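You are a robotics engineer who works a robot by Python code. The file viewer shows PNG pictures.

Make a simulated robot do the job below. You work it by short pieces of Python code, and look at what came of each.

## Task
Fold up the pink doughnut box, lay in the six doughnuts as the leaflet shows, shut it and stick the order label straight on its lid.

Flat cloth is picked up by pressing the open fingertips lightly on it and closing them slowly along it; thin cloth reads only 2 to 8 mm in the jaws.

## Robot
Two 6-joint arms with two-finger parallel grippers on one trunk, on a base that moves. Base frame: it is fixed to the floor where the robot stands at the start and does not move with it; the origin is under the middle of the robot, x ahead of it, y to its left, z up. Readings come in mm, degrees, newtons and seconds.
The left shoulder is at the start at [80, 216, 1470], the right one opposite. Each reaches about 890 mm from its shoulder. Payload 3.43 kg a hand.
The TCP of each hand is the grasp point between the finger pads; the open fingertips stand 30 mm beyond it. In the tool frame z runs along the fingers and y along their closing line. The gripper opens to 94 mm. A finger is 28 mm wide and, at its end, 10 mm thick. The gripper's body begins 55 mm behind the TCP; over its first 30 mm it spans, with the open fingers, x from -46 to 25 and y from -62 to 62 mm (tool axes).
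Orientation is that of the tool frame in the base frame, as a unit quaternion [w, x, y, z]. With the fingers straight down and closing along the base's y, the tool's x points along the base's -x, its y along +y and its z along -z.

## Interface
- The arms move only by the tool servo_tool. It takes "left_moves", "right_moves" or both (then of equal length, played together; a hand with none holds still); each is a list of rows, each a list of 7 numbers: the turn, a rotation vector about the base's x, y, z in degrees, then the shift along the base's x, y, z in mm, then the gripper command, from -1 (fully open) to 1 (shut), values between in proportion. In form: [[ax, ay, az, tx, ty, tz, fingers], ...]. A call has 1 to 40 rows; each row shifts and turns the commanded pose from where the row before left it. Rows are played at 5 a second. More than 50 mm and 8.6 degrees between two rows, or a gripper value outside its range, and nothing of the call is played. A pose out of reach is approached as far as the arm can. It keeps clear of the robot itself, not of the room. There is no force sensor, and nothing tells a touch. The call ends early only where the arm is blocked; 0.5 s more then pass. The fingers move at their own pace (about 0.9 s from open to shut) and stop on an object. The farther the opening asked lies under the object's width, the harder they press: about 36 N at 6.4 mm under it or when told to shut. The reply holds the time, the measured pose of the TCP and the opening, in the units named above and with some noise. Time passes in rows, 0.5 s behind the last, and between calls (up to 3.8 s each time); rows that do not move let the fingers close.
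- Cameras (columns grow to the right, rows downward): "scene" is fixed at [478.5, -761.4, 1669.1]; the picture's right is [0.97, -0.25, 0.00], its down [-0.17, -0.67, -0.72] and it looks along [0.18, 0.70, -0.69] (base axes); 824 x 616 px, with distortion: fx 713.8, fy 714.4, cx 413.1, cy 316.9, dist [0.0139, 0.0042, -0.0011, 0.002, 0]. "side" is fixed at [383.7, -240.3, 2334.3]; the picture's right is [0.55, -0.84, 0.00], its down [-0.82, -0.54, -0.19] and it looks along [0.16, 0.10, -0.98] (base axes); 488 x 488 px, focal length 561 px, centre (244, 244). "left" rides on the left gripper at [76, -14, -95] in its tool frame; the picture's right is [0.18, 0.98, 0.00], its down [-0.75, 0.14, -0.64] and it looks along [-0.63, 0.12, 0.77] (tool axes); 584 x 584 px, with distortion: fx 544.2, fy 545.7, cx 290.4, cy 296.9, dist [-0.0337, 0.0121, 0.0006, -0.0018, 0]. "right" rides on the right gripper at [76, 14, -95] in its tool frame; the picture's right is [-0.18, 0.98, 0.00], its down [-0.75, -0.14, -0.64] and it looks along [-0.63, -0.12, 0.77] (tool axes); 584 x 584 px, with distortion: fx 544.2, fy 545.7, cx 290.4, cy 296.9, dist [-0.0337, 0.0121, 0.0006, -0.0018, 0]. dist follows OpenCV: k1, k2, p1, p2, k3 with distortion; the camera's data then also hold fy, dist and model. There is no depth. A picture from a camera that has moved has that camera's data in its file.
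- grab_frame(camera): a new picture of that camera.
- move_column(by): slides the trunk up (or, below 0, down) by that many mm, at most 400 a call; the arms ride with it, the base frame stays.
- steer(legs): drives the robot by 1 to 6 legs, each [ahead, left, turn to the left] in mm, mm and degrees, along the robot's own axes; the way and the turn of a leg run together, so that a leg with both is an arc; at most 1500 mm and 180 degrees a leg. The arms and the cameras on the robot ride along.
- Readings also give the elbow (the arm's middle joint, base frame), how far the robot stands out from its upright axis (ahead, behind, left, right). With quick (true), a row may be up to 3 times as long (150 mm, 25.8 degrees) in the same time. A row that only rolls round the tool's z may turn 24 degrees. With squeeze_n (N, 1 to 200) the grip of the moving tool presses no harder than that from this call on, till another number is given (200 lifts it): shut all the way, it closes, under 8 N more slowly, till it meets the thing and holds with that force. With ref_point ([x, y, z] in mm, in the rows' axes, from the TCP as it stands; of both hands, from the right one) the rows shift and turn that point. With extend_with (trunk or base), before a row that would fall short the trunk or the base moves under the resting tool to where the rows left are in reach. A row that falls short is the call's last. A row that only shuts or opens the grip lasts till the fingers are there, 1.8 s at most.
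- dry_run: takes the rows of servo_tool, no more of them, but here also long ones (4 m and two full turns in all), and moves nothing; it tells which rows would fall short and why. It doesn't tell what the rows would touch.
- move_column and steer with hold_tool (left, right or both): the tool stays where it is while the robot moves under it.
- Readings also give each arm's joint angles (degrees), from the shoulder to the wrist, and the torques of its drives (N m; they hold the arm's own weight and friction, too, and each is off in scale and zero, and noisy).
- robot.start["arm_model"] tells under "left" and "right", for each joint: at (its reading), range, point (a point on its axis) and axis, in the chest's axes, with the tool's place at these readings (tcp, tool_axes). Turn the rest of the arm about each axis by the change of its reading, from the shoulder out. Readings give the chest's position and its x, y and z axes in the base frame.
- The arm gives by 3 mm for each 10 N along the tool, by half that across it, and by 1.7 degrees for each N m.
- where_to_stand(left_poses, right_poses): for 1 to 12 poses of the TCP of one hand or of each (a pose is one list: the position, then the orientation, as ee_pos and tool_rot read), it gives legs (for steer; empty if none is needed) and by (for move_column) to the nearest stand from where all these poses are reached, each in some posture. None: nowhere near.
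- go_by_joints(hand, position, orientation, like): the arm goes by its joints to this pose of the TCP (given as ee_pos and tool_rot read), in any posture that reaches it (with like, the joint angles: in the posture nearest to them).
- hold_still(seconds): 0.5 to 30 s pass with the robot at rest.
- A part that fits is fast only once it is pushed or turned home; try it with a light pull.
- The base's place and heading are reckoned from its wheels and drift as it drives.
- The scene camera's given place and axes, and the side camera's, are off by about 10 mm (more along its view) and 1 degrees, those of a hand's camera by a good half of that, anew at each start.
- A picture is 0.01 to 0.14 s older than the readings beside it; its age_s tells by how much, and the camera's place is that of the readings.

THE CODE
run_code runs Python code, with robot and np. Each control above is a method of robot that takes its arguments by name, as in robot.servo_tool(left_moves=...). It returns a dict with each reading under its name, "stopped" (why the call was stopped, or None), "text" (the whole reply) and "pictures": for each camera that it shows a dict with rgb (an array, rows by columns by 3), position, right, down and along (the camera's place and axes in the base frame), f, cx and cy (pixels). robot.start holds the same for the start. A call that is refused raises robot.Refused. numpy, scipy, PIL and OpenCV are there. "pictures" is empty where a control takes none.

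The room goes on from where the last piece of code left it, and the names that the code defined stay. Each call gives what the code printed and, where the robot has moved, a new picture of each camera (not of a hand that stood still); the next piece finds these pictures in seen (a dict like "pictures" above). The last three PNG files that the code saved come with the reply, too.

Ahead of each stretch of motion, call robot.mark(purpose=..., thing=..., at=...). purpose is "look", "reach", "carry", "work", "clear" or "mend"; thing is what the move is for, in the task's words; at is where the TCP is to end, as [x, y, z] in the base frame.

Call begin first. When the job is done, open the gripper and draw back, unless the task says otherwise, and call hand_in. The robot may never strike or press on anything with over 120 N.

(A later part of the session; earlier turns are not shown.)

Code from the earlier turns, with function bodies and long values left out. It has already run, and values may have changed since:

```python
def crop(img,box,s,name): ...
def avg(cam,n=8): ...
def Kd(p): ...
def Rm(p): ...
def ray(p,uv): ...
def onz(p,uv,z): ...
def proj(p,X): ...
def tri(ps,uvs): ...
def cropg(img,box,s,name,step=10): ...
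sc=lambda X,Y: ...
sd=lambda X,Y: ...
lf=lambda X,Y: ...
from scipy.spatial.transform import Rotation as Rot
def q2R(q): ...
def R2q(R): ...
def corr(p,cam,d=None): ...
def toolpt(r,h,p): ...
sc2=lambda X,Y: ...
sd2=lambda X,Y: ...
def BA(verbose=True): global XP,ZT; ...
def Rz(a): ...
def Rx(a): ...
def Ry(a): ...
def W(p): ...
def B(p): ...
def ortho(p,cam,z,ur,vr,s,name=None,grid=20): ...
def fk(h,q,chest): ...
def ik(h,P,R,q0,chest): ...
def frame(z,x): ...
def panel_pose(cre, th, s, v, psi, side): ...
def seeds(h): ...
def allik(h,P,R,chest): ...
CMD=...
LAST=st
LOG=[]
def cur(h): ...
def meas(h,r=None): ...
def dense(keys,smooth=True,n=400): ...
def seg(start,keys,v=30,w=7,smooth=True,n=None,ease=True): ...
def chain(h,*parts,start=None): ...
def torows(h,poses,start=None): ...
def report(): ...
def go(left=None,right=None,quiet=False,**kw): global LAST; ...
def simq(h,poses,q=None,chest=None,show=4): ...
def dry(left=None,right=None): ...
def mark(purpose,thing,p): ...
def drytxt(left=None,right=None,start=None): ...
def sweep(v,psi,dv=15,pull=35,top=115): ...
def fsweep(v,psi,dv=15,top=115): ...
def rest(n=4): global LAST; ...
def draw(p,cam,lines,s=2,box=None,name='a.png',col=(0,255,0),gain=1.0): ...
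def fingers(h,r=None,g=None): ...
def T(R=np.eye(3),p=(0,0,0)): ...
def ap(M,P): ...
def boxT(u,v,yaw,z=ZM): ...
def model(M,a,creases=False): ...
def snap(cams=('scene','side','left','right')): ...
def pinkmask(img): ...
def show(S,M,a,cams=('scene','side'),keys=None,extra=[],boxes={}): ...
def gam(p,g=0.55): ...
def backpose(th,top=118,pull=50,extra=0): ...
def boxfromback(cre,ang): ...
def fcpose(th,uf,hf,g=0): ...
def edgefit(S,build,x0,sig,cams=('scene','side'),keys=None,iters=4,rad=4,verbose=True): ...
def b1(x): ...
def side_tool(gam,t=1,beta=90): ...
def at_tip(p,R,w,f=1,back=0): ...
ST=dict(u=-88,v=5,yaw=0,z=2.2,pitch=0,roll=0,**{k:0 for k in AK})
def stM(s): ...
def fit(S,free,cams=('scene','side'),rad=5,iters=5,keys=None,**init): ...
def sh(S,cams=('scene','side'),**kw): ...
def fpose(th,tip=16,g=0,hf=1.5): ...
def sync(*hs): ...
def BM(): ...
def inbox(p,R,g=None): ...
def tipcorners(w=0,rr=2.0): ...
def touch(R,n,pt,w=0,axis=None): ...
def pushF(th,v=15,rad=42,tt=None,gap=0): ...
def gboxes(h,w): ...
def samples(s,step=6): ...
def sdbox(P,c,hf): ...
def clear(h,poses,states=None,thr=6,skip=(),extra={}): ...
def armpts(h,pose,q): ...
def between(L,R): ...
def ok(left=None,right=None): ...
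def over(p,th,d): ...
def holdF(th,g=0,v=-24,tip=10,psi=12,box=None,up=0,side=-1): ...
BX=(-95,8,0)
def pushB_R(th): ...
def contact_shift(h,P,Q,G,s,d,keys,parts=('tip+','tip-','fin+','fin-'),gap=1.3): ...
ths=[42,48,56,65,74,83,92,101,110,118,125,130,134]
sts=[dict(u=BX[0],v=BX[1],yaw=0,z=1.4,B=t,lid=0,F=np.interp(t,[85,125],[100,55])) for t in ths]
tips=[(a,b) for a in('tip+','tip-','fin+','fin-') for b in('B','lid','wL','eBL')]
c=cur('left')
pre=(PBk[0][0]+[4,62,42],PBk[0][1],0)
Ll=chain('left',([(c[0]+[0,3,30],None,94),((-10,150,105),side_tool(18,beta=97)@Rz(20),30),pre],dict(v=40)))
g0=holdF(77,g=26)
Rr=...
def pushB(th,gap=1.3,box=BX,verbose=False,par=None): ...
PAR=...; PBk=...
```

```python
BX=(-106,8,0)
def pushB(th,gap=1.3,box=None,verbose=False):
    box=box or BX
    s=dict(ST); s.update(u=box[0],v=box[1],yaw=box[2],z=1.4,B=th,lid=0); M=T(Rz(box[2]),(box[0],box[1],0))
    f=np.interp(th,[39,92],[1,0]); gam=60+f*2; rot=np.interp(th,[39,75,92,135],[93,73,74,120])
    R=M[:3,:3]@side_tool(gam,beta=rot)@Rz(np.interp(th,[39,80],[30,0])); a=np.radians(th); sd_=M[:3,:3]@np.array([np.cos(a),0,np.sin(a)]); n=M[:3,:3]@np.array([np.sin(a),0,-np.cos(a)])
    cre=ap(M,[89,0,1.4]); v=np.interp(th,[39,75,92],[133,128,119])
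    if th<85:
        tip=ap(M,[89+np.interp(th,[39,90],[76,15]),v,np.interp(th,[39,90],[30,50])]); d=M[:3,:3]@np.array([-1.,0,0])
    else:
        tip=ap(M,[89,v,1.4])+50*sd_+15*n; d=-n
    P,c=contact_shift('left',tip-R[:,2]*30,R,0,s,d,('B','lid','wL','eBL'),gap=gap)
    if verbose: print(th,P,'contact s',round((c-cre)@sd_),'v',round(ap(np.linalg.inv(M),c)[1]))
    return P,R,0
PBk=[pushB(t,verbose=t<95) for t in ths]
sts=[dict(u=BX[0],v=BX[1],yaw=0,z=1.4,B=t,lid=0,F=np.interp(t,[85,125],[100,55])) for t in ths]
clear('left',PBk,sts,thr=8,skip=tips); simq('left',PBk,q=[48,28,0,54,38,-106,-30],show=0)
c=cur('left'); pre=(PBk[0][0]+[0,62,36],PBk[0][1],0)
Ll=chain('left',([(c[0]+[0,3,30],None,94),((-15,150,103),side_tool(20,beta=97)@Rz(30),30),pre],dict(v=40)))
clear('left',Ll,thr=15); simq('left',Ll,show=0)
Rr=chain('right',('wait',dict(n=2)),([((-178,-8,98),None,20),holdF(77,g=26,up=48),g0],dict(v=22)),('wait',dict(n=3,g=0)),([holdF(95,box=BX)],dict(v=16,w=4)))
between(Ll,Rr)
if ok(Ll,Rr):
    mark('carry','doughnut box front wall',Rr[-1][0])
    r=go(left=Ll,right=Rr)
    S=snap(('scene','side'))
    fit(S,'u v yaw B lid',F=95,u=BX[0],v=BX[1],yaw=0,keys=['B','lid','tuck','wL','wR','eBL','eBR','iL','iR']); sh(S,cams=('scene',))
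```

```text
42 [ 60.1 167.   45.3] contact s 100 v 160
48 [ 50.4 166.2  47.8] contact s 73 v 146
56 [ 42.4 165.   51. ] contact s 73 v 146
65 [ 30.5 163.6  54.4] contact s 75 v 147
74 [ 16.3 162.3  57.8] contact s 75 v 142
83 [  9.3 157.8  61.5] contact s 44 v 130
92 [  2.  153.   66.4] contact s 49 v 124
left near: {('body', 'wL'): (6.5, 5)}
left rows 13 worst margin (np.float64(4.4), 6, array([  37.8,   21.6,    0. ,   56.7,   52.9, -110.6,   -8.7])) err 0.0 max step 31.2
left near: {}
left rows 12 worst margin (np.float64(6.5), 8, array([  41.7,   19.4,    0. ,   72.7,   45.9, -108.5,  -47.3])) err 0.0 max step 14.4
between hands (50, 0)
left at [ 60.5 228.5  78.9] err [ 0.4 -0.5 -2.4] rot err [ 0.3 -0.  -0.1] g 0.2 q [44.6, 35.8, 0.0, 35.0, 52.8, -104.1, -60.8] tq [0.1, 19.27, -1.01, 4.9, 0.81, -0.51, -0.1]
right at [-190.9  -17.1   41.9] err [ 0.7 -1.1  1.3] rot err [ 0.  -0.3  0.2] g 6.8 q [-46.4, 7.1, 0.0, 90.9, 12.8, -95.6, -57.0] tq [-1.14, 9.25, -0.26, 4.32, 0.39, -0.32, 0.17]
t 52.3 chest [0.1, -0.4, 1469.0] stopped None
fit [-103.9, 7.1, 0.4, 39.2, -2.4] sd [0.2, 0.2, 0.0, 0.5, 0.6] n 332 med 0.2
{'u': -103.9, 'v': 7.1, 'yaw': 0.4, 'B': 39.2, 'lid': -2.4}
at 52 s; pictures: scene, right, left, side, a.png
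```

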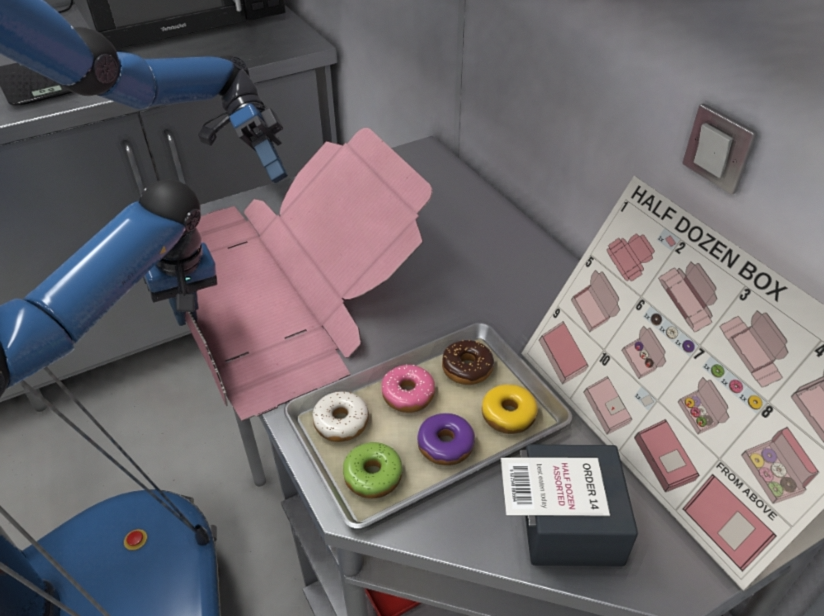

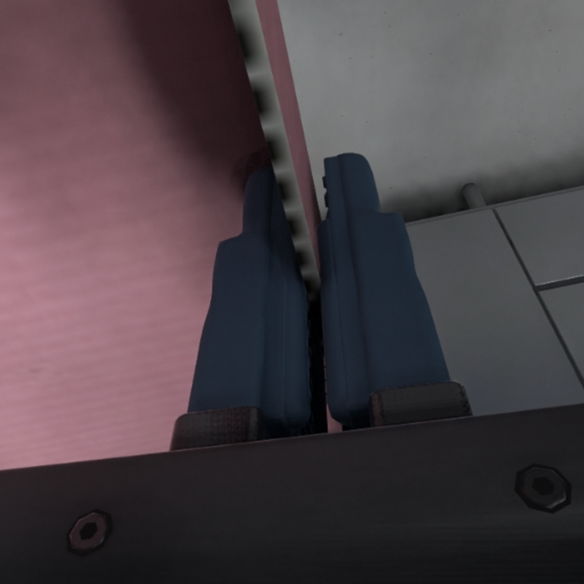

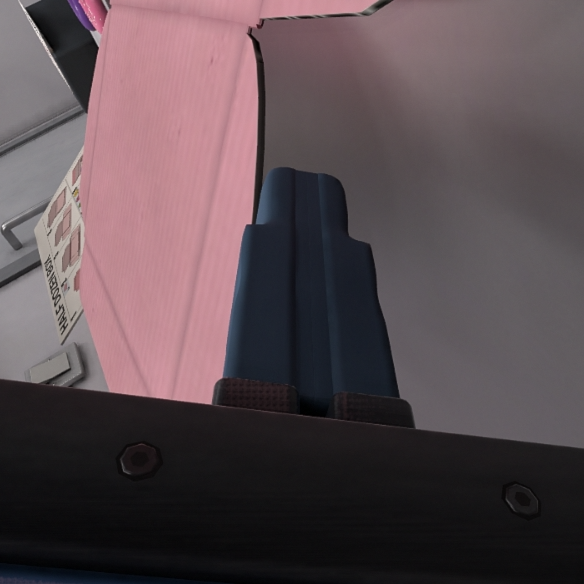

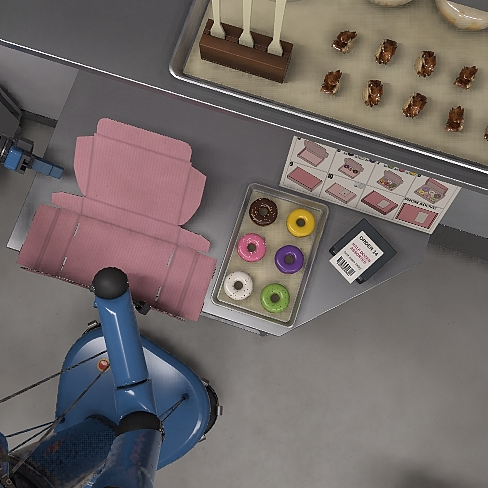

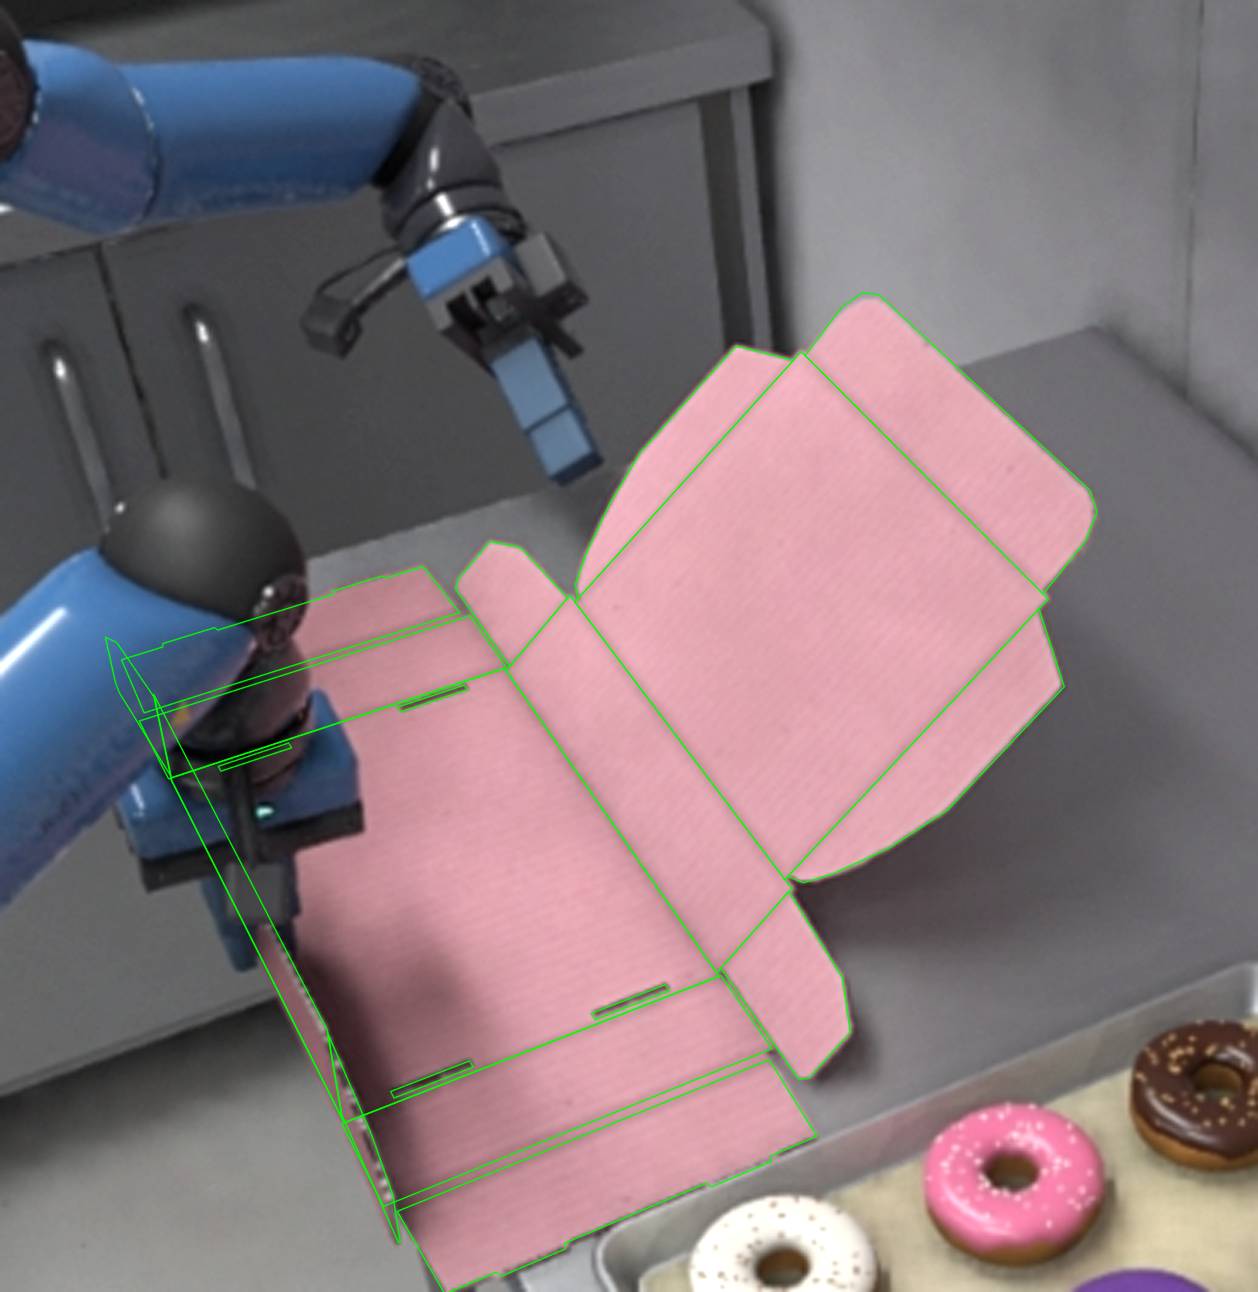

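```python
sync('left'); BX=(ST['u'],ST['v'],ST['yaw'])
def rot_about(pose,pt,axis,ang,shift=(0,0,0)):
    Q=Rot.from_rotvec(np.array(axis,float)*np.radians(ang)).as_matrix(); pt=np.array(pt,float)
    return pt+Q@(pose[0]-pt)+np.array(shift,float),Q@pose[1],pose[2]
H0=cur('right'); FCR=ap(BM(),[-89,-24,1.4])-(meas('right')[0]-H0[0])*[1,1,0]; FAX=BM()[:3,1]
def HFp(th,shift=(0,0,0)): return rot_about(H0,FCR,FAX,th-95,shift)
thA=[42,48,56,65,74,83,92,98]
PA=[pushB(t) for t in thA]
La=chain('left',([(PA[0][0]+[14,12,6],PA[0][1],0),(PA[0][0]+[10,0,0],PA[0][1],0)],dict(v=24)))
clear('left',La,thr=8)
La=La+PA
Ra=[HFp(np.interp(i,[0,5],[95,101])) for i in range(len(La))]
simq('left',La,show=0)
if ok(La,Ra):
    mark('work','doughnut box back wall',La[-1][0])
    r=go(left=La,right=Ra)
    S=snap(('scene','side'))
    fit(S,'u v yaw pitch z B lid',F=101,B=96,lid=0,rad=7,keys=['B','lid','tuck','wL','wR','eBR','iL','iR']); sh(S)
```

```text
left near: {('fin-', 'wL'): (-0.3, 4)}
left rows 13 worst margin (np.float64(4.6), 11, array([  37.9,   21.4,    0. ,   56.9,   53.1, -110.4,   -8.4])) err 0.0 max step 12.2
Traceback (most recent call last):
  File "code46", line 17, in <module>
    r=go(left=La,right=Ra)
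  File "code10", line 55, in go
    r=robot.servo_tool(**args,**kw); LAST=r; LOG.append(r)
Refused: row 8 steps farther than a row can; nothing moved
at 52 s; pictures: scene, side
```

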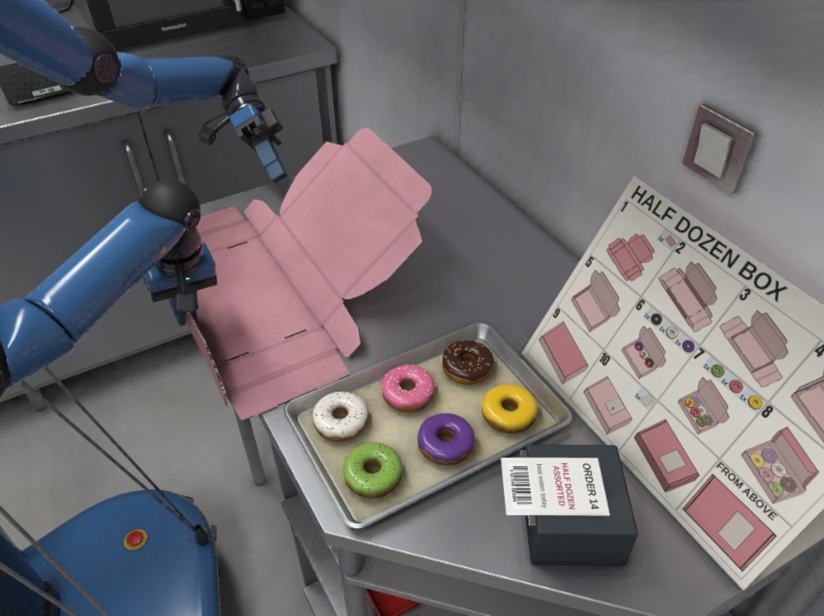

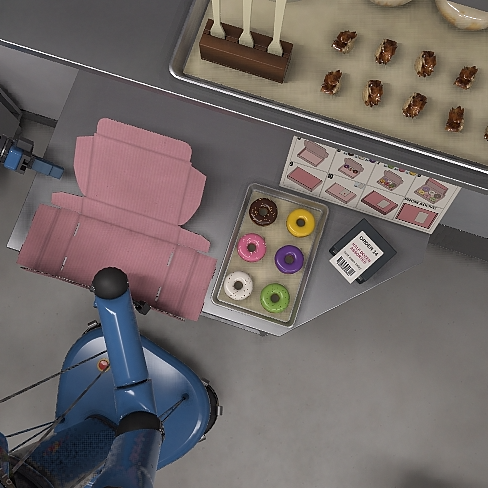

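```python
La=chain('left',([(PA[0][0]+[16,14,3],PA[0][1],0),(PA[0][0]+[14,0,-2],PA[0][1],0)],dict(v=24)),(PA,dict(v=10,w=6)))
Ra=[HFp(np.interp(i,[0,5],[95,101])) for i in range(len(La))]
simq('left',La,show=0)
if ok(La,Ra):
    mark('work','doughnut box back wall',La[-1][0])
    r=go(left=La,right=Ra)
    S=snap(('scene','side'))
    fit(S,'u v yaw pitch z B lid',F=101,B=96,lid=0,rad=7,keys=['B','lid','tuck','wL','wR','eBR','iL','iR']); sh(S)
```

```text
left rows 18 worst margin (np.float64(4.6), 15, array([  37.9,   21.4,    0. ,   57. ,   53.1, -110.4,   -8.5])) err 1.4 max step 11.1
left at [ -2.8 154.   70.8] err [1.3 1.2 2.8] rot err [-0.   0.2  0.3] g 0.2 q [38.9, 17.8, 0.0, 63.6, 54.2, -109.7, -11.6] tq [-1.43, 11.76, -0.93, 4.55, 0.86, -1.05, -0.13]
right at [-187.7  -17.8   40.8] err [-0.2 -1.9  0.6] rot err [0.4 0.2 0.2] g 6.8 q [-44.5, 10.3, 0.0, 85.7, 16.4, -99.4, -57.6] tq [-1.47, 14.37, -0.37, 6.57, 0.48, 0.82, 0.1]
t 56.3 chest [0.5, -0.2, 1469.4] stopped None
fit [-105.0, 7.5, -0.3, -3.5, 3.4, 92.2, -3.9] sd [0.5, 0.4, 0.1, 0.3, 0.6, 0.7, 0.6] n 301 med 0.38
{'u': -105.0, 'v': 7.5, 'yaw': -0.3, 'pitch': -3.5, 'z': 3.4, 'B': 92.2, 'lid': -3.9}
at 56 s; pictures: scene, right, left, side, a.png, b.png
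```

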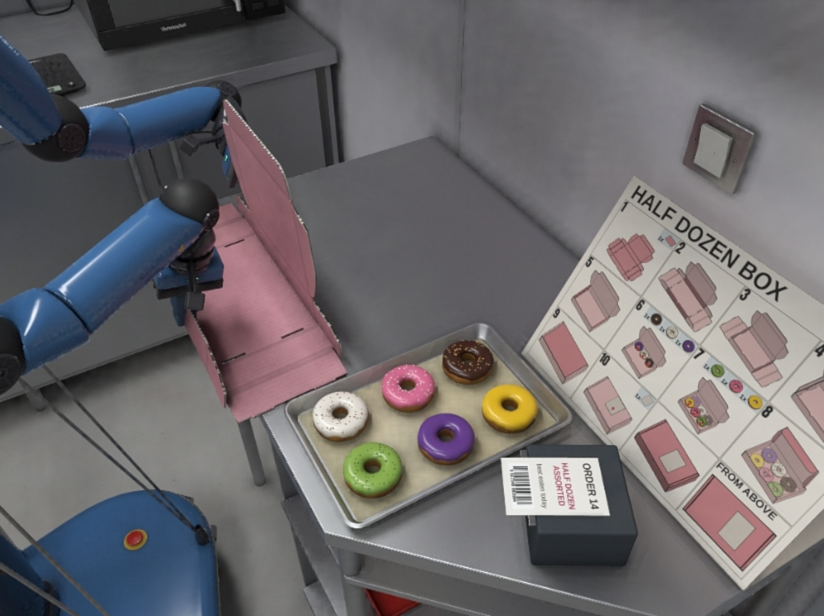

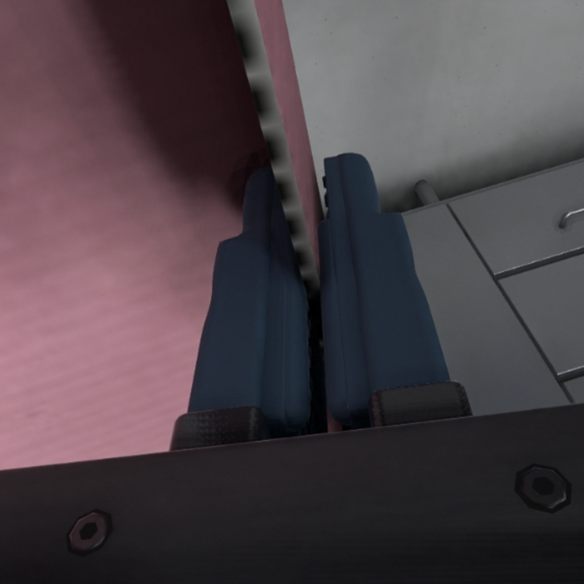

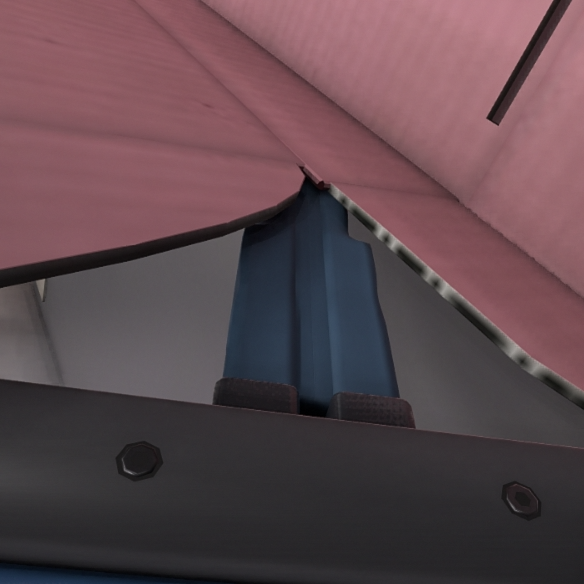

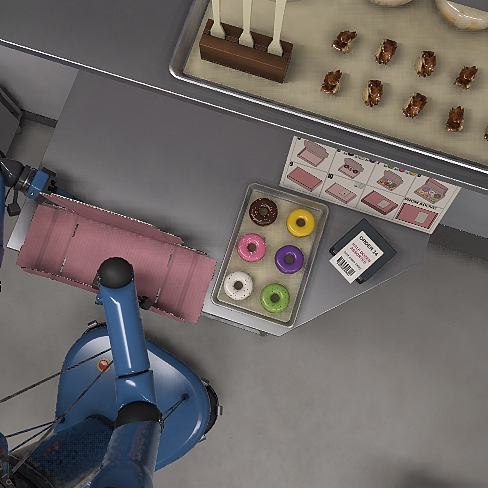

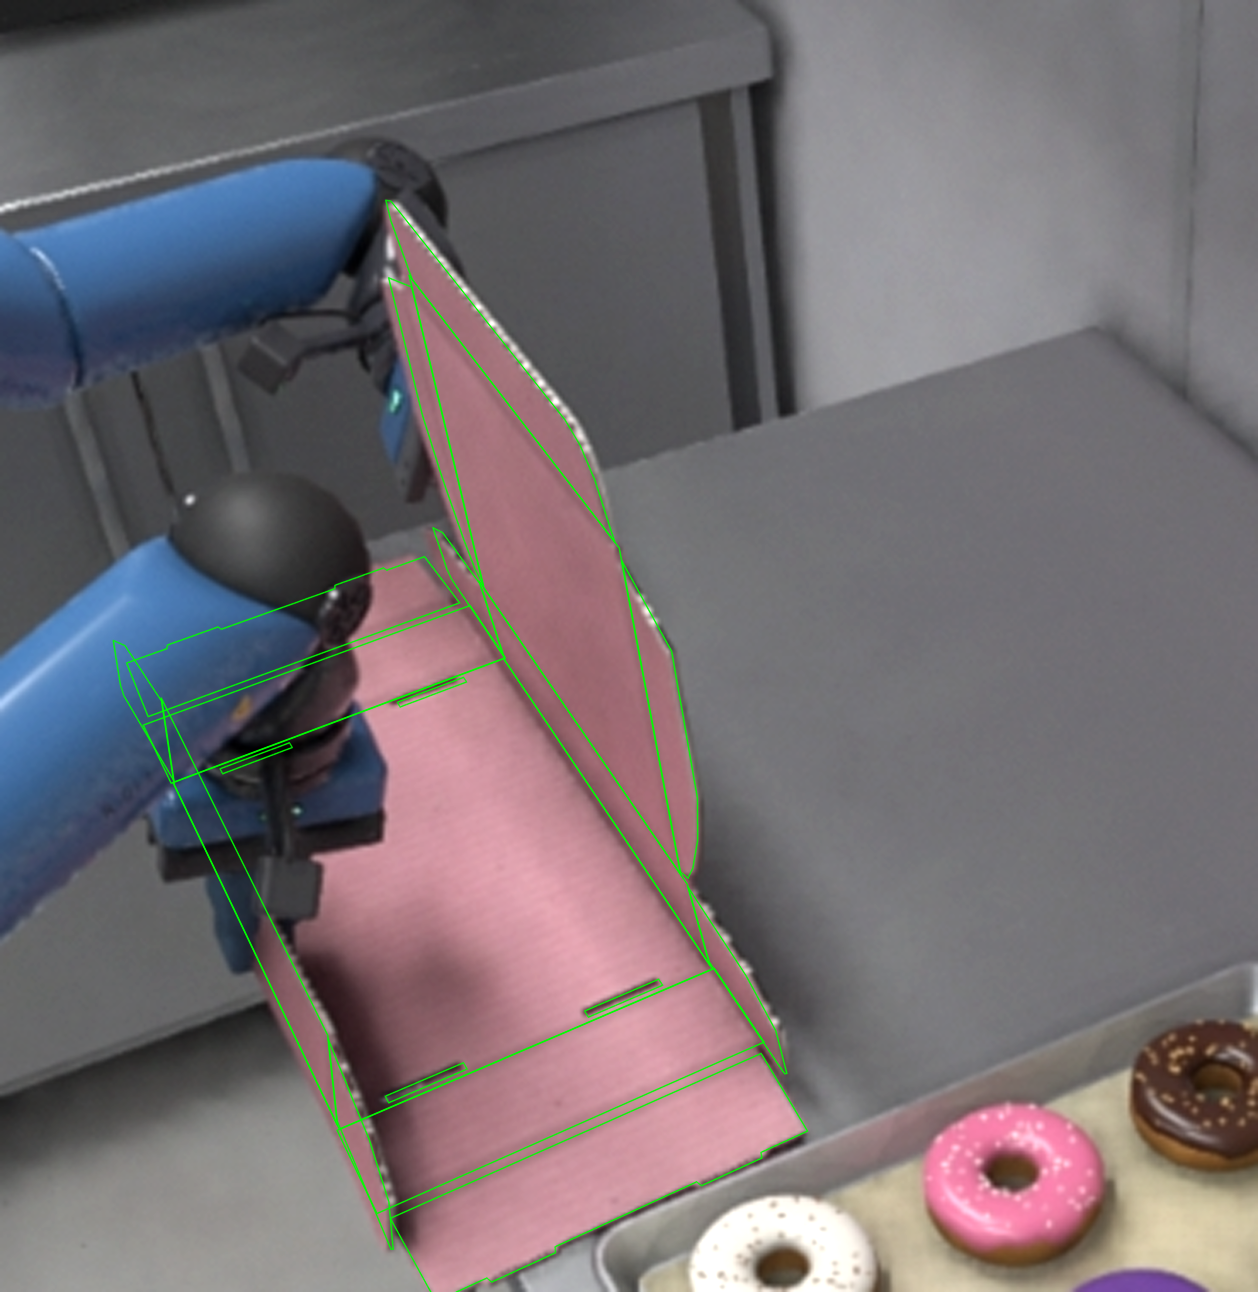

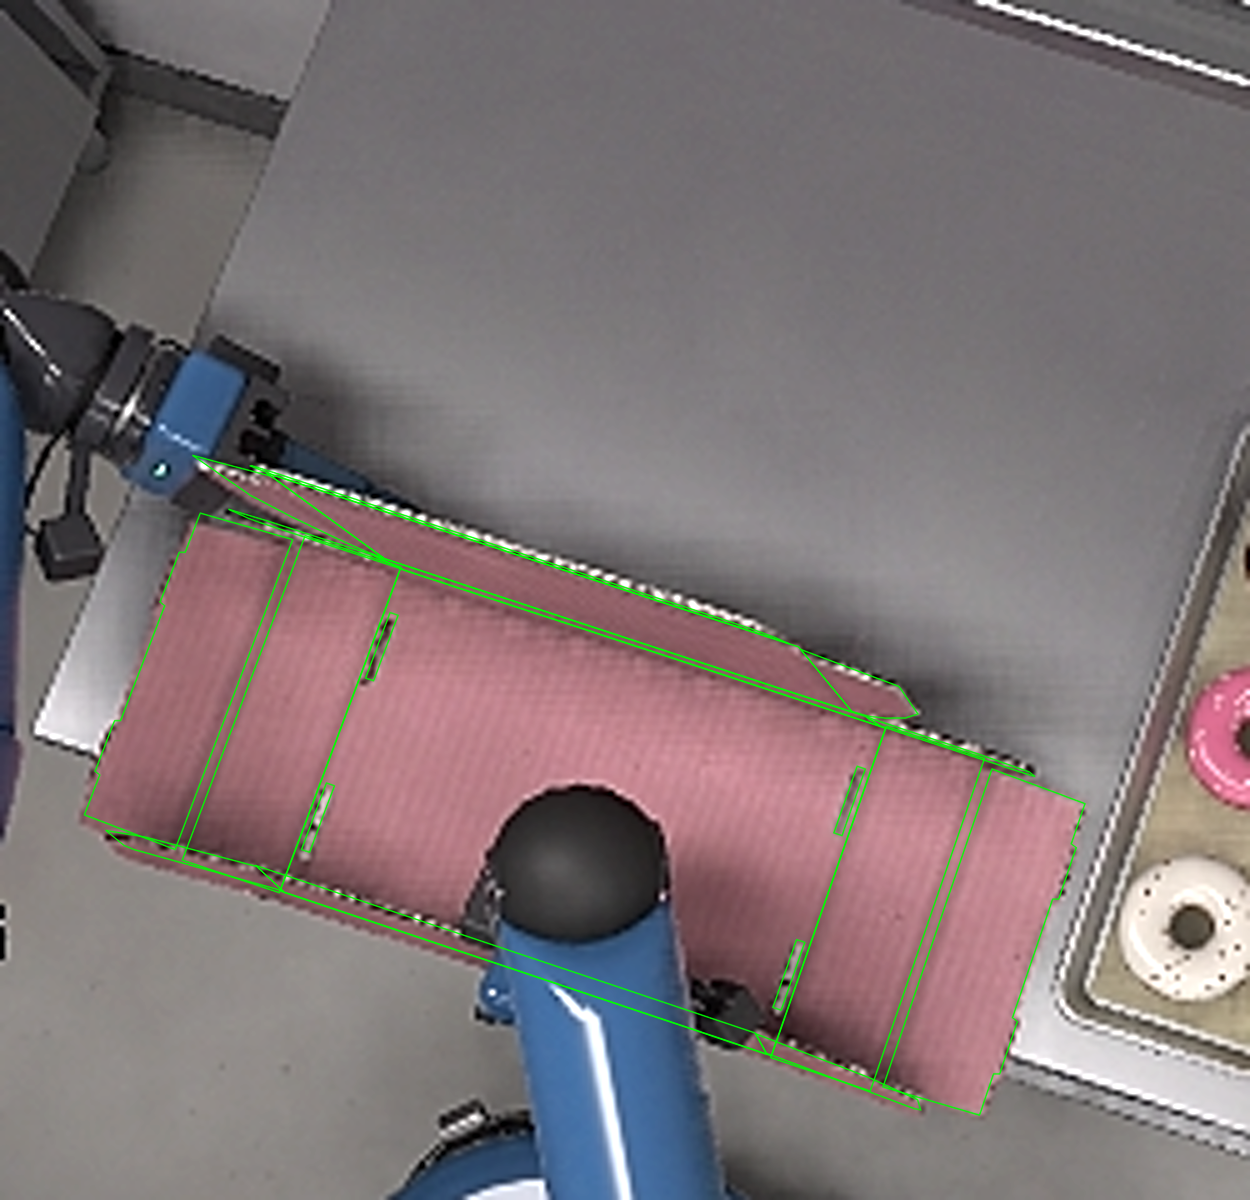

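```python
ST.update(pitch=0,z=2.2); BX=(-104.5,7.3,0)
thB=[99,101,104,108,113,118,123,128,132,135,136]; Fs=[97,90,82,74,66,59,54,52,52,52,52]
Lb=[pushB(t) for t in thB]; Rb=[HFp(f) for f in Fs]
stsB=[dict(B=t,lid=6,F=f,z=1.4) for t,f in zip(thB,Fs)]
clear('right',Rb,stsB,thr=30,skip=[(a,b) for a in('tip+','tip-','fin+','fin-') for b in('F','base','table')]); between(Lb,Rb); simq('left',Lb,show=0)
if ok(Lb,Rb):
    mark('work','doughnut box back wall',Lb[-1][0])
    r=go(left=Lb,right=Rb)
    S=snap(('scene','side'))
    fit(S,'u v yaw B lid',F=52,B=132,lid=0,rad=7,keys=['B','lid','tuck','wL','wR','iL','iR','F','eFR']); sh(S)
```

```text
right near: {('body', 'tuck'): (22.7, 10)}
between hands (135, 9)
left rows 11 worst margin (np.float64(5.5), 0, array([  38.8,   17.4,    0. ,   63.8,   54.1, -109.5,  -13. ])) err 0.0 max step 5.3
left at [-46.  153.   65.6] err [1.6 0.7 4.7] rot err [-0.3 -0.   0.3] g 0.2 q [45.9, 1.1, 0.0, 81.9, 62.6, -99.8, -46.2] tq [-0.88, 5.66, -0.99, 4.4, 0.45, -1.23, -0.03]
right at [-218.1  -17.4   35.3] err [ 0.6 -1.2  4. ] rot err [-0.1  5.1  0.7] g 6.9 q [-62.3, -11.9, 0.0, 104.1, -15.9, -60.8, -43.3] tq [-0.73, 7.62, -0.28, 7.05, -0.37, 1.61, 0.25]
t 58.7 chest [-0.1, -0.6, 1469.3] stopped None
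fit [-105.9, 8.8, 1.1, 127.8, 2.7] sd [0.2, 0.2, 0.1, 1.3, 1.6] n 254 med 0.4
{'u': -105.9, 'v': 8.8, 'yaw': 1.1, 'B': 127.8, 'lid': 2.7}
at 59 s; pictures: scene, right, left, side, a.png, b.png
```

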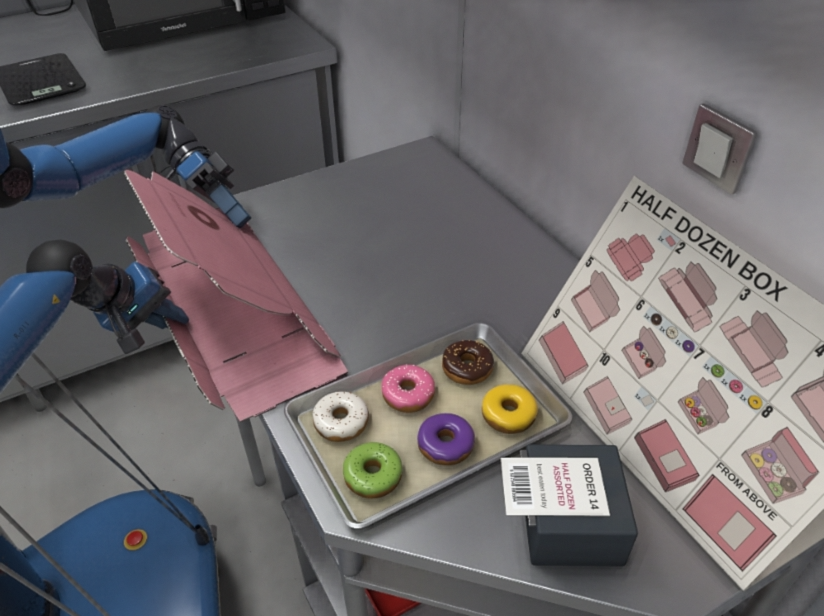

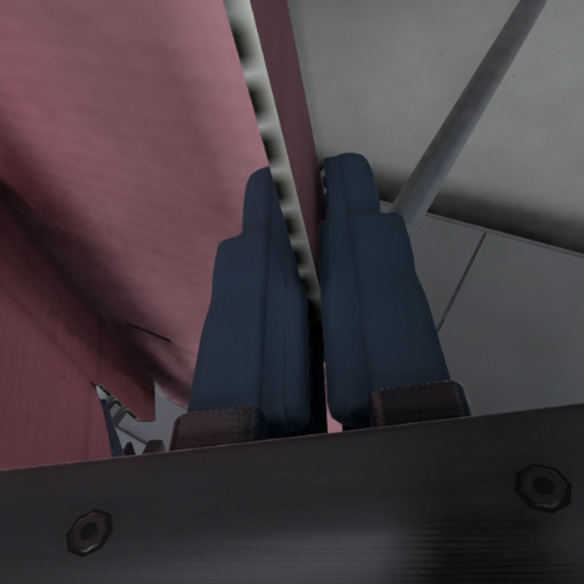

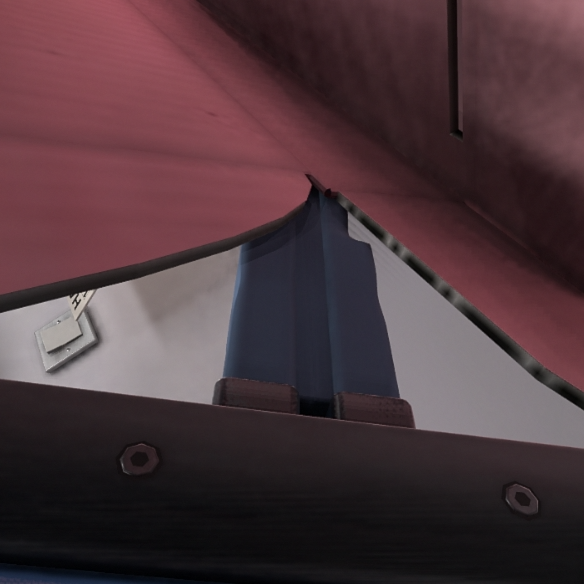

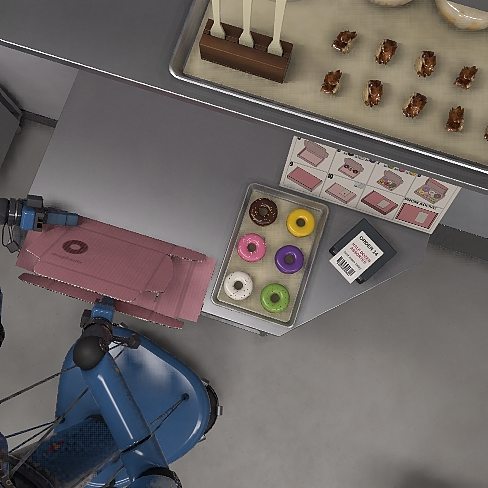

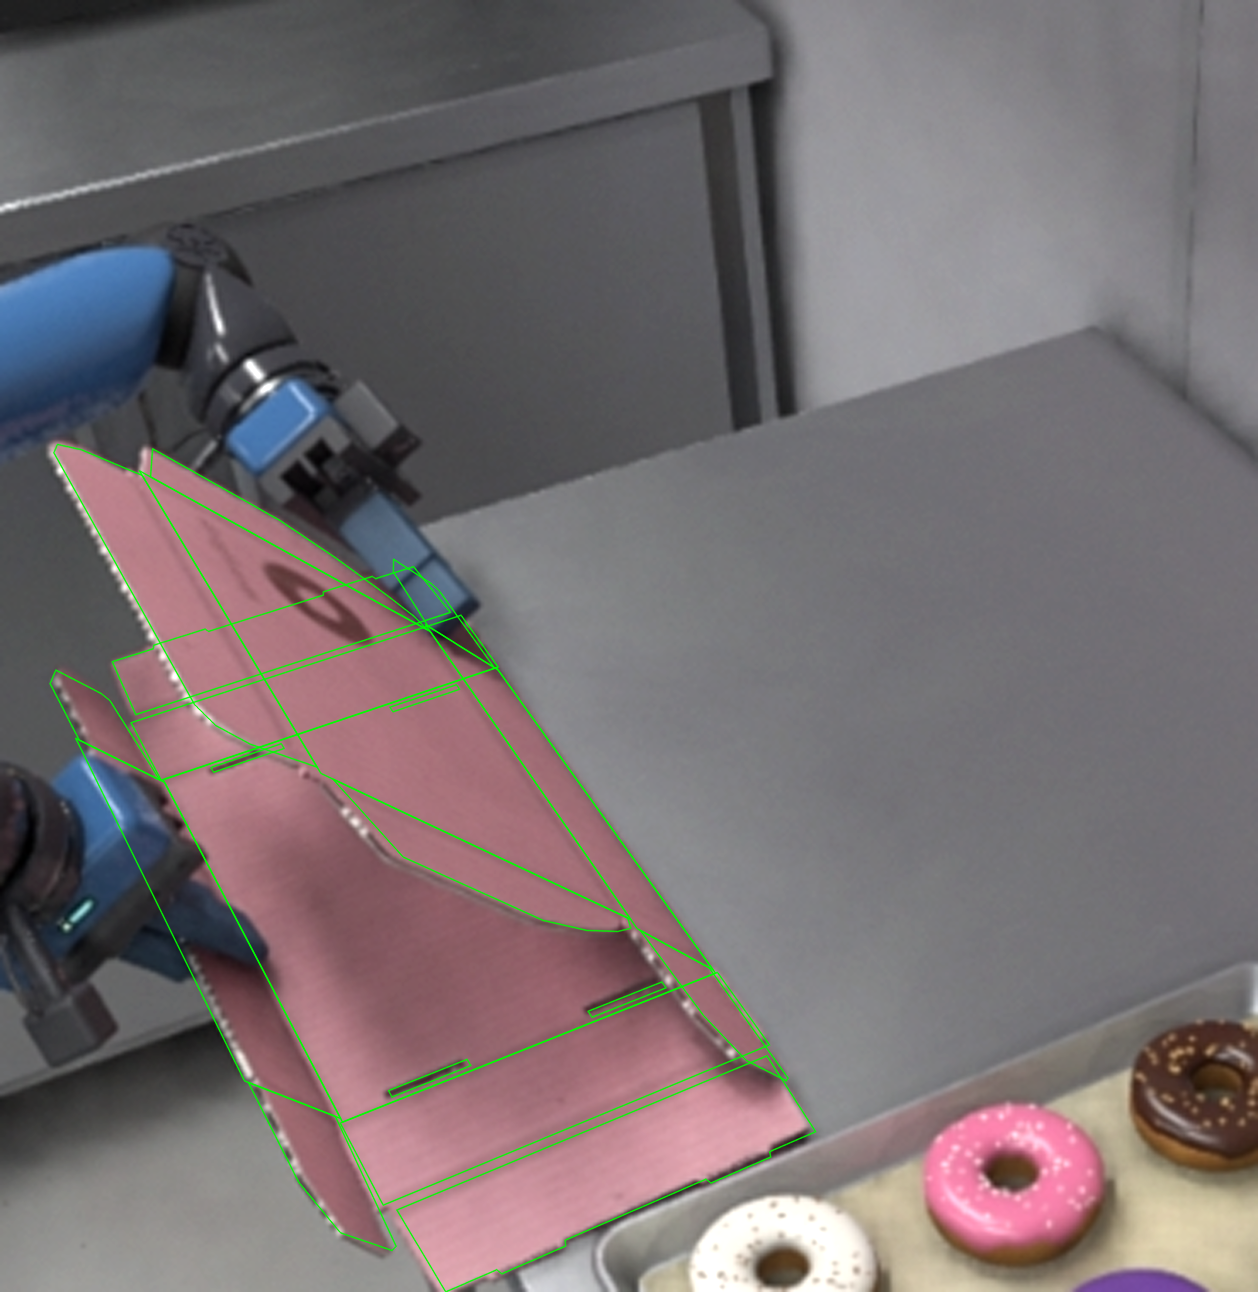

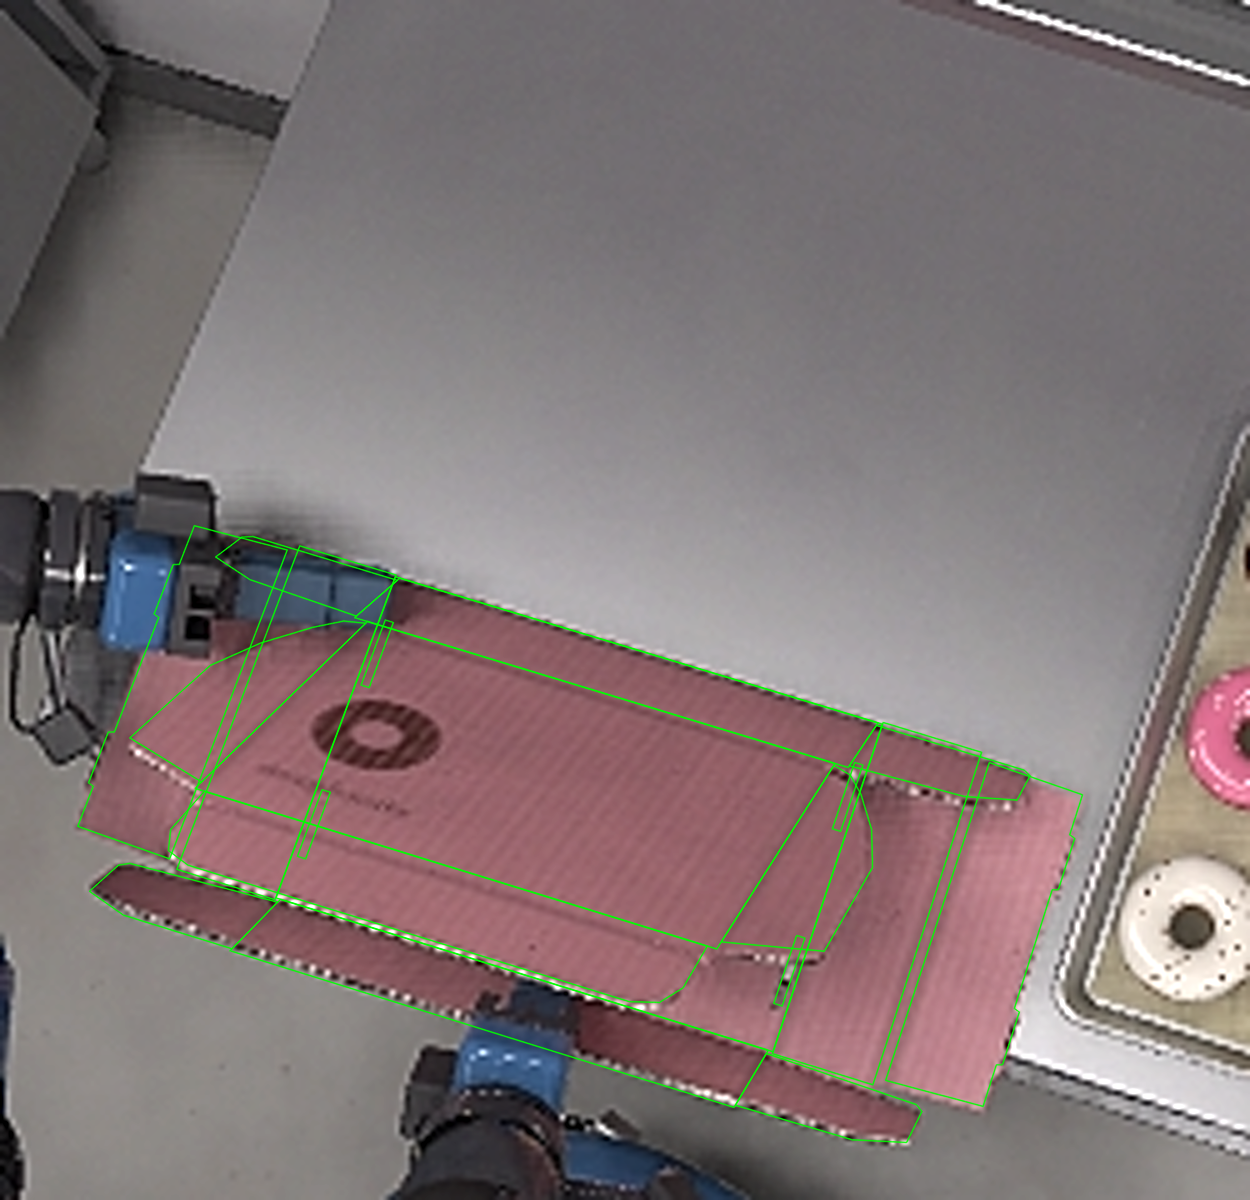

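```python
print(r['text'][:400]); print([ (round(x['t'],1),x['text'][:60].replace('\n',' | ')) for x in LOG])
rest(1); report()
```

```text
t: 58.7
left_ee_pos: [424.4, 312.9, 945.6]
left_tool_rot: [0.288, 0.015, 0.845, -0.45]
left_gripper_width: 0.2
left_joint angles: [45.9, 1.1, 0.0, 81.9, 62.6, -99.8, -46.2]
left_joint torques: [-0.88, 5.66, -0.99, 4.4, 0.45, -1.23, -0.03]
left_elbow: [112.0, 246.5, 1109.5]
right_ee_pos: [303.0, 103.3, 915.3]
right_tool_rot: [-0.286, 0.779, -0.551, 0.088]
right_gripper_width: 6.9
right_joint angles
[(5.0, 't: 5.0 | left_ee_pos: [508.2, 186.1, 913.0] | left_tool_rot: [0.'), (8.6, 't: 8.6 | left_ee_pos: [418.1, 169.8, 912.0] | left_tool_rot: [0.'), (10.1, 't: 10.1 | left_ee_pos: [383.5, 164.9, 912.8] | left_tool_rot: [0'), (12.9, 't: 12.9 | left_ee_pos: [345.0, 489.6, 1001.6] | left_tool_rot: ['), (18.4, 't: 18.4 | left_ee_pos: [345.4, 489.6, 1001.5] | left_tool_rot: ['), (19.7, 't: 19.7 | left_ee_pos: [345.4, 489.6, 1001.6] | left_tool_rot: ['), (22.6, 't: 22.6 | left_ee_pos: [346.6, 491.0, 1001.3] | left_tool_rot: ['), (26.5, 't: 26.5 | left_ee_pos: [461.0, 456.3, 942.0] | left_tool_rot: [0'), (29.3, 't: 29.3 | left_ee_pos: [460.9, 456.2, 942.1] | left_tool_rot: [0'), (36.7, 't: 36.7 | left_ee_pos: [460.7, 456.4, 941.9] | left_tool_rot: [0'), (38.1, 't: 38.1 | left_ee_pos: [461.0, 456.3, 942.1] | left_tool_rot: [0'), (44.1, 't: 44.1 | left_ee_pos: [469.4, 203.5, 912.8] | left_tool_rot: [0'), (45.3, 't: 45.3 | left_ee_pos: [467.7, 203.3, 913.1] | left_tool_rot: [0'), (47.9, 't: 47.9 | left_ee_pos: [469.9, 204.1, 912.8] | left_tool_rot: [0'), (52.3, 't: 52.3 | left_ee_pos: [507.4, 413.7, 958.9] | left_tool_rot: [0'), (56.3, 't: 56.3 | left_ee_pos: [465.9, 325.2, 950.8] | left_tool_rot: [-'), (58.7, 't: 58.7 | left_ee_pos: [424.4, 312.9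, 945.6] | left_tool_rot: [0')]
left err [1.43, 0.66, 4.7] sd [0.0, 0.0, 0.0] tq [-0.84, 6.03, -0.98, 4.39, 0.52, -1.24, -0.05]
right err [0.65, -1.22, 3.98] sd [0.0, 0.0, 0.0] tq [-0.63, 7.96, -0.35, 6.95, -0.32, 1.69, 0.23]
left at [-46.2 152.9  65.6] err [1.4 0.7 4.7] rot err [-0.2  0.1  0.3] g 0.2 q [45.9, 1.1, 0.0, 81.9, 62.6, -99.8, -46.2] tq [-0.84, 6.03, -0.98, 4.39, 0.52, -1.24, -0.05]
right at [-218.1  -17.4   35.3] err [ 0.6 -1.2  4. ] rot err [-0.1  5.1  0.7] g 6.9 q [-62.3, -11.9, 0.0, 104.1, -15.9, -60.8, -43.3] tq [-0.63, 7.96, -0.35, 6.95, -0.32, 1.69, 0.23]
t 59.2 chest [-0.1, -0.7, 1469.4] stopped None
at 59 s; pictures: scene, side
```

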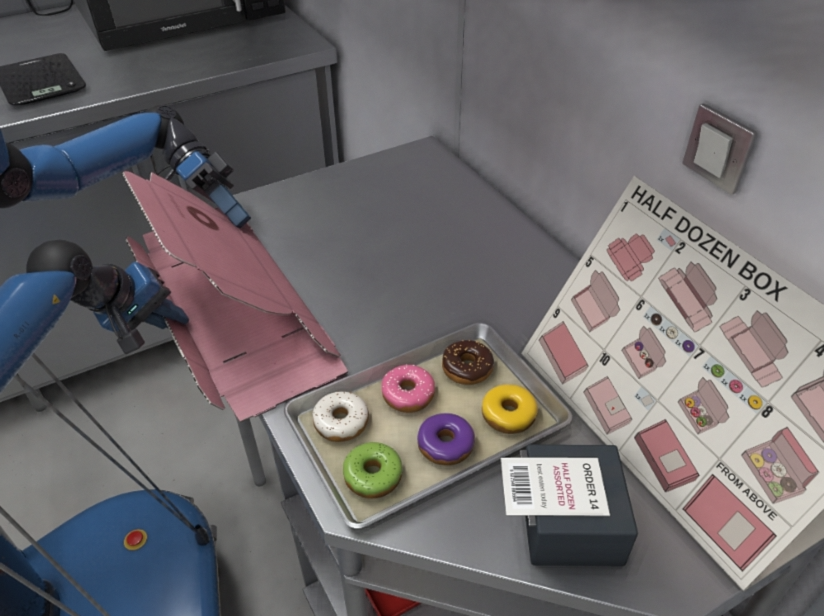

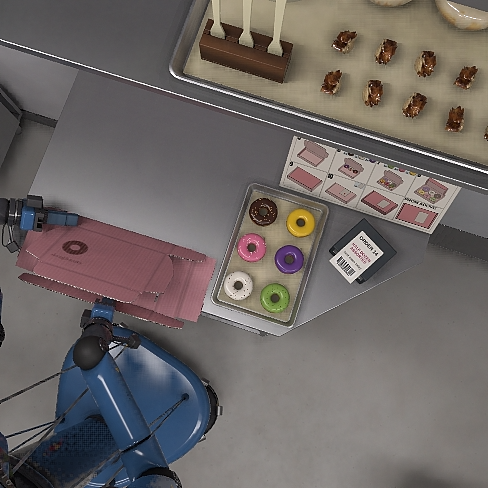

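```python
print(r['text'][400:]); print([k for k in r.keys()])
fit(snap(('scene','side')),'u v yaw B lid tuck wR',F=57,B=130,lid=2,tuck=0,rad=3,keys=['B','lid','tuck','wL','wR','iL','iR','F','eFR'])
```

```text
: [-62.3, -11.9, 0.0, 104.1, -15.9, -60.8, -43.3]
right_joint torques: [-0.73, 7.62, -0.28, 7.05, -0.37, 1.61, 0.25]
right_elbow: [61.7, -248.8, 1108.7]
left joints allow a turn about the tool's z of: [120.0, -210.0]
right joints allow a turn about the tool's z of: [210.0, -120.0]
trunk travel left (down, up): [-801.0, 39.0]
robot x, y, heading: [-0.1, 0.7, 0.1]
stands out: [452.0, 332.0, 531.0, 317.0]
chest position: [-0.1, -0.6, 1469.3]
chest axes: [[1.0, 0.0, 0.0], [0.0, 1.0, 0.0001], [0.0, -0.0001, 1.0]]
['stopped', 'text', 't', 'left_ee_pos', 'left_tool_rot', 'left_gripper_width', 'left_joint angles', 'left_joint torques', 'left_elbow', 'right_ee_pos', 'right_tool_rot', 'right_gripper_width', 'right_joint angles', 'right_joint torques', 'right_elbow', "left joints allow a turn about the tool's z of", "right joints allow a turn about the tool's z of", 'trunk travel left (down, up)', 'robot x, y, heading', 'stands out', 'chest position', 'chest axes', 'pictures']
fit [-106.0, 8.4, 0.9, 128.1, 3.3, 6.0, 0.0] sd [0.1, 0.2, 0.1, 2.5, 3.7, 3.4, 5.0] n 253 med 0.27
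{'u': -106.0, 'v': 8.4, 'yaw': 0.9, 'B': 128.1, 'lid': 3.3, 'tuck': 6.0, 'wR': 0.0}
at 59 s; pictures: none, as the robot has not moved
```

```python
mr=meas('right'); sk=[(a,b) for a in('tip+','tip-','fin+','fin-') for b in('F','base','table')]
for t in (131,136,139,142):
    print(t,end=' '); clear('right',[(mr[0],mr[1],0)],[dict(B=t,lid=2,tuck=2,F=57)],thr=40,skip=sk)
rec=[(x['right_joint angles'],x['right_joint torques']) for x in LOG[-6:]]
for a,b in rec: print(a,b)
q=ik('right',CMD['right'][0],CMD['right'][1],LAST['right_joint angles'],np.array(LAST['chest position']))[0]; print(q)
print(robot.dry_run(right_moves=[[0,0,0,0,0,0,1]])['text'])
x=rot_about(cur('right'),FCR,FAX,-8); print(drytxt(right=[x]))
```

```text
131 right near: {('body', 'F'): (36.1, 0)}
136 right near: {('body', 'F'): (36.1, 0), ('body', 'tuck'): (29.8, 0)}
139 right near: {('body', 'F'): (36.1, 0), ('body', 'lid'): (29.1, 0), ('body', 'tuck'): (15.7, 0), ('neck', 'tuck'): (29.5, 0)}
142 right near: {('body', 'F'): (36.1, 0), ('body', 'lid'): (17.8, 0), ('body', 'tuck'): (1.7, 0), ('aux', 'tuck'): (30.1, 0), ('neck', 'tuck'): (15.9, 0)}
[-51.3, 2.4, 0.0, 95.1, -1.5, -69.2, -58.8] [1.0, 11.38, -0.51, 5.77, -1.01, 1.78, 0.06]
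[-50.0, 4.2, 0.0, 92.5, -0.8, -68.3, -60.1] [2.51, 12.25, -0.38, 4.35, -1.37, 1.83, 0.07]
[-55.5, -3.7, 0.0, 102.1, -3.5, -70.3, -55.4] [-1.07, 7.76, -0.33, 6.67, 0.06, 0.68, 0.1]
[-46.4, 7.1, 0.0, 90.9, 12.8, -95.6, -57.0] [-1.14, 9.25, -0.26, 4.32, 0.39, -0.32, 0.17]
[-44.5, 10.3, 0.0, 85.7, 16.4, -99.4, -57.6] [-1.47, 14.37, -0.37, 6.57, 0.48, 0.82, 0.1]
[-62.3, -11.9, 0.0, 104.1, -15.9, -60.8, -43.3] [-0.73, 7.62, -0.28, 7.05, -0.37, 1.61, 0.25]
[-65.  -13.    0.  102.7 -22.8 -56.2 -37.3]
every row is in reach
right hand would fall short: row 1 (row 1: the arm would meet the robot's body; short by 5.0 mm and 8.0 degrees; no clear posture reaches the last pose from here; it does with the base 0.0 mm ahead and 100.0 to the left; it does with the tool turned by [-6.0, 14.0, 2.0] degrees about the base axes; with extend_with the robot looks for a place from which the rows are in reach)
at 59 s; pictures: scene, side
```

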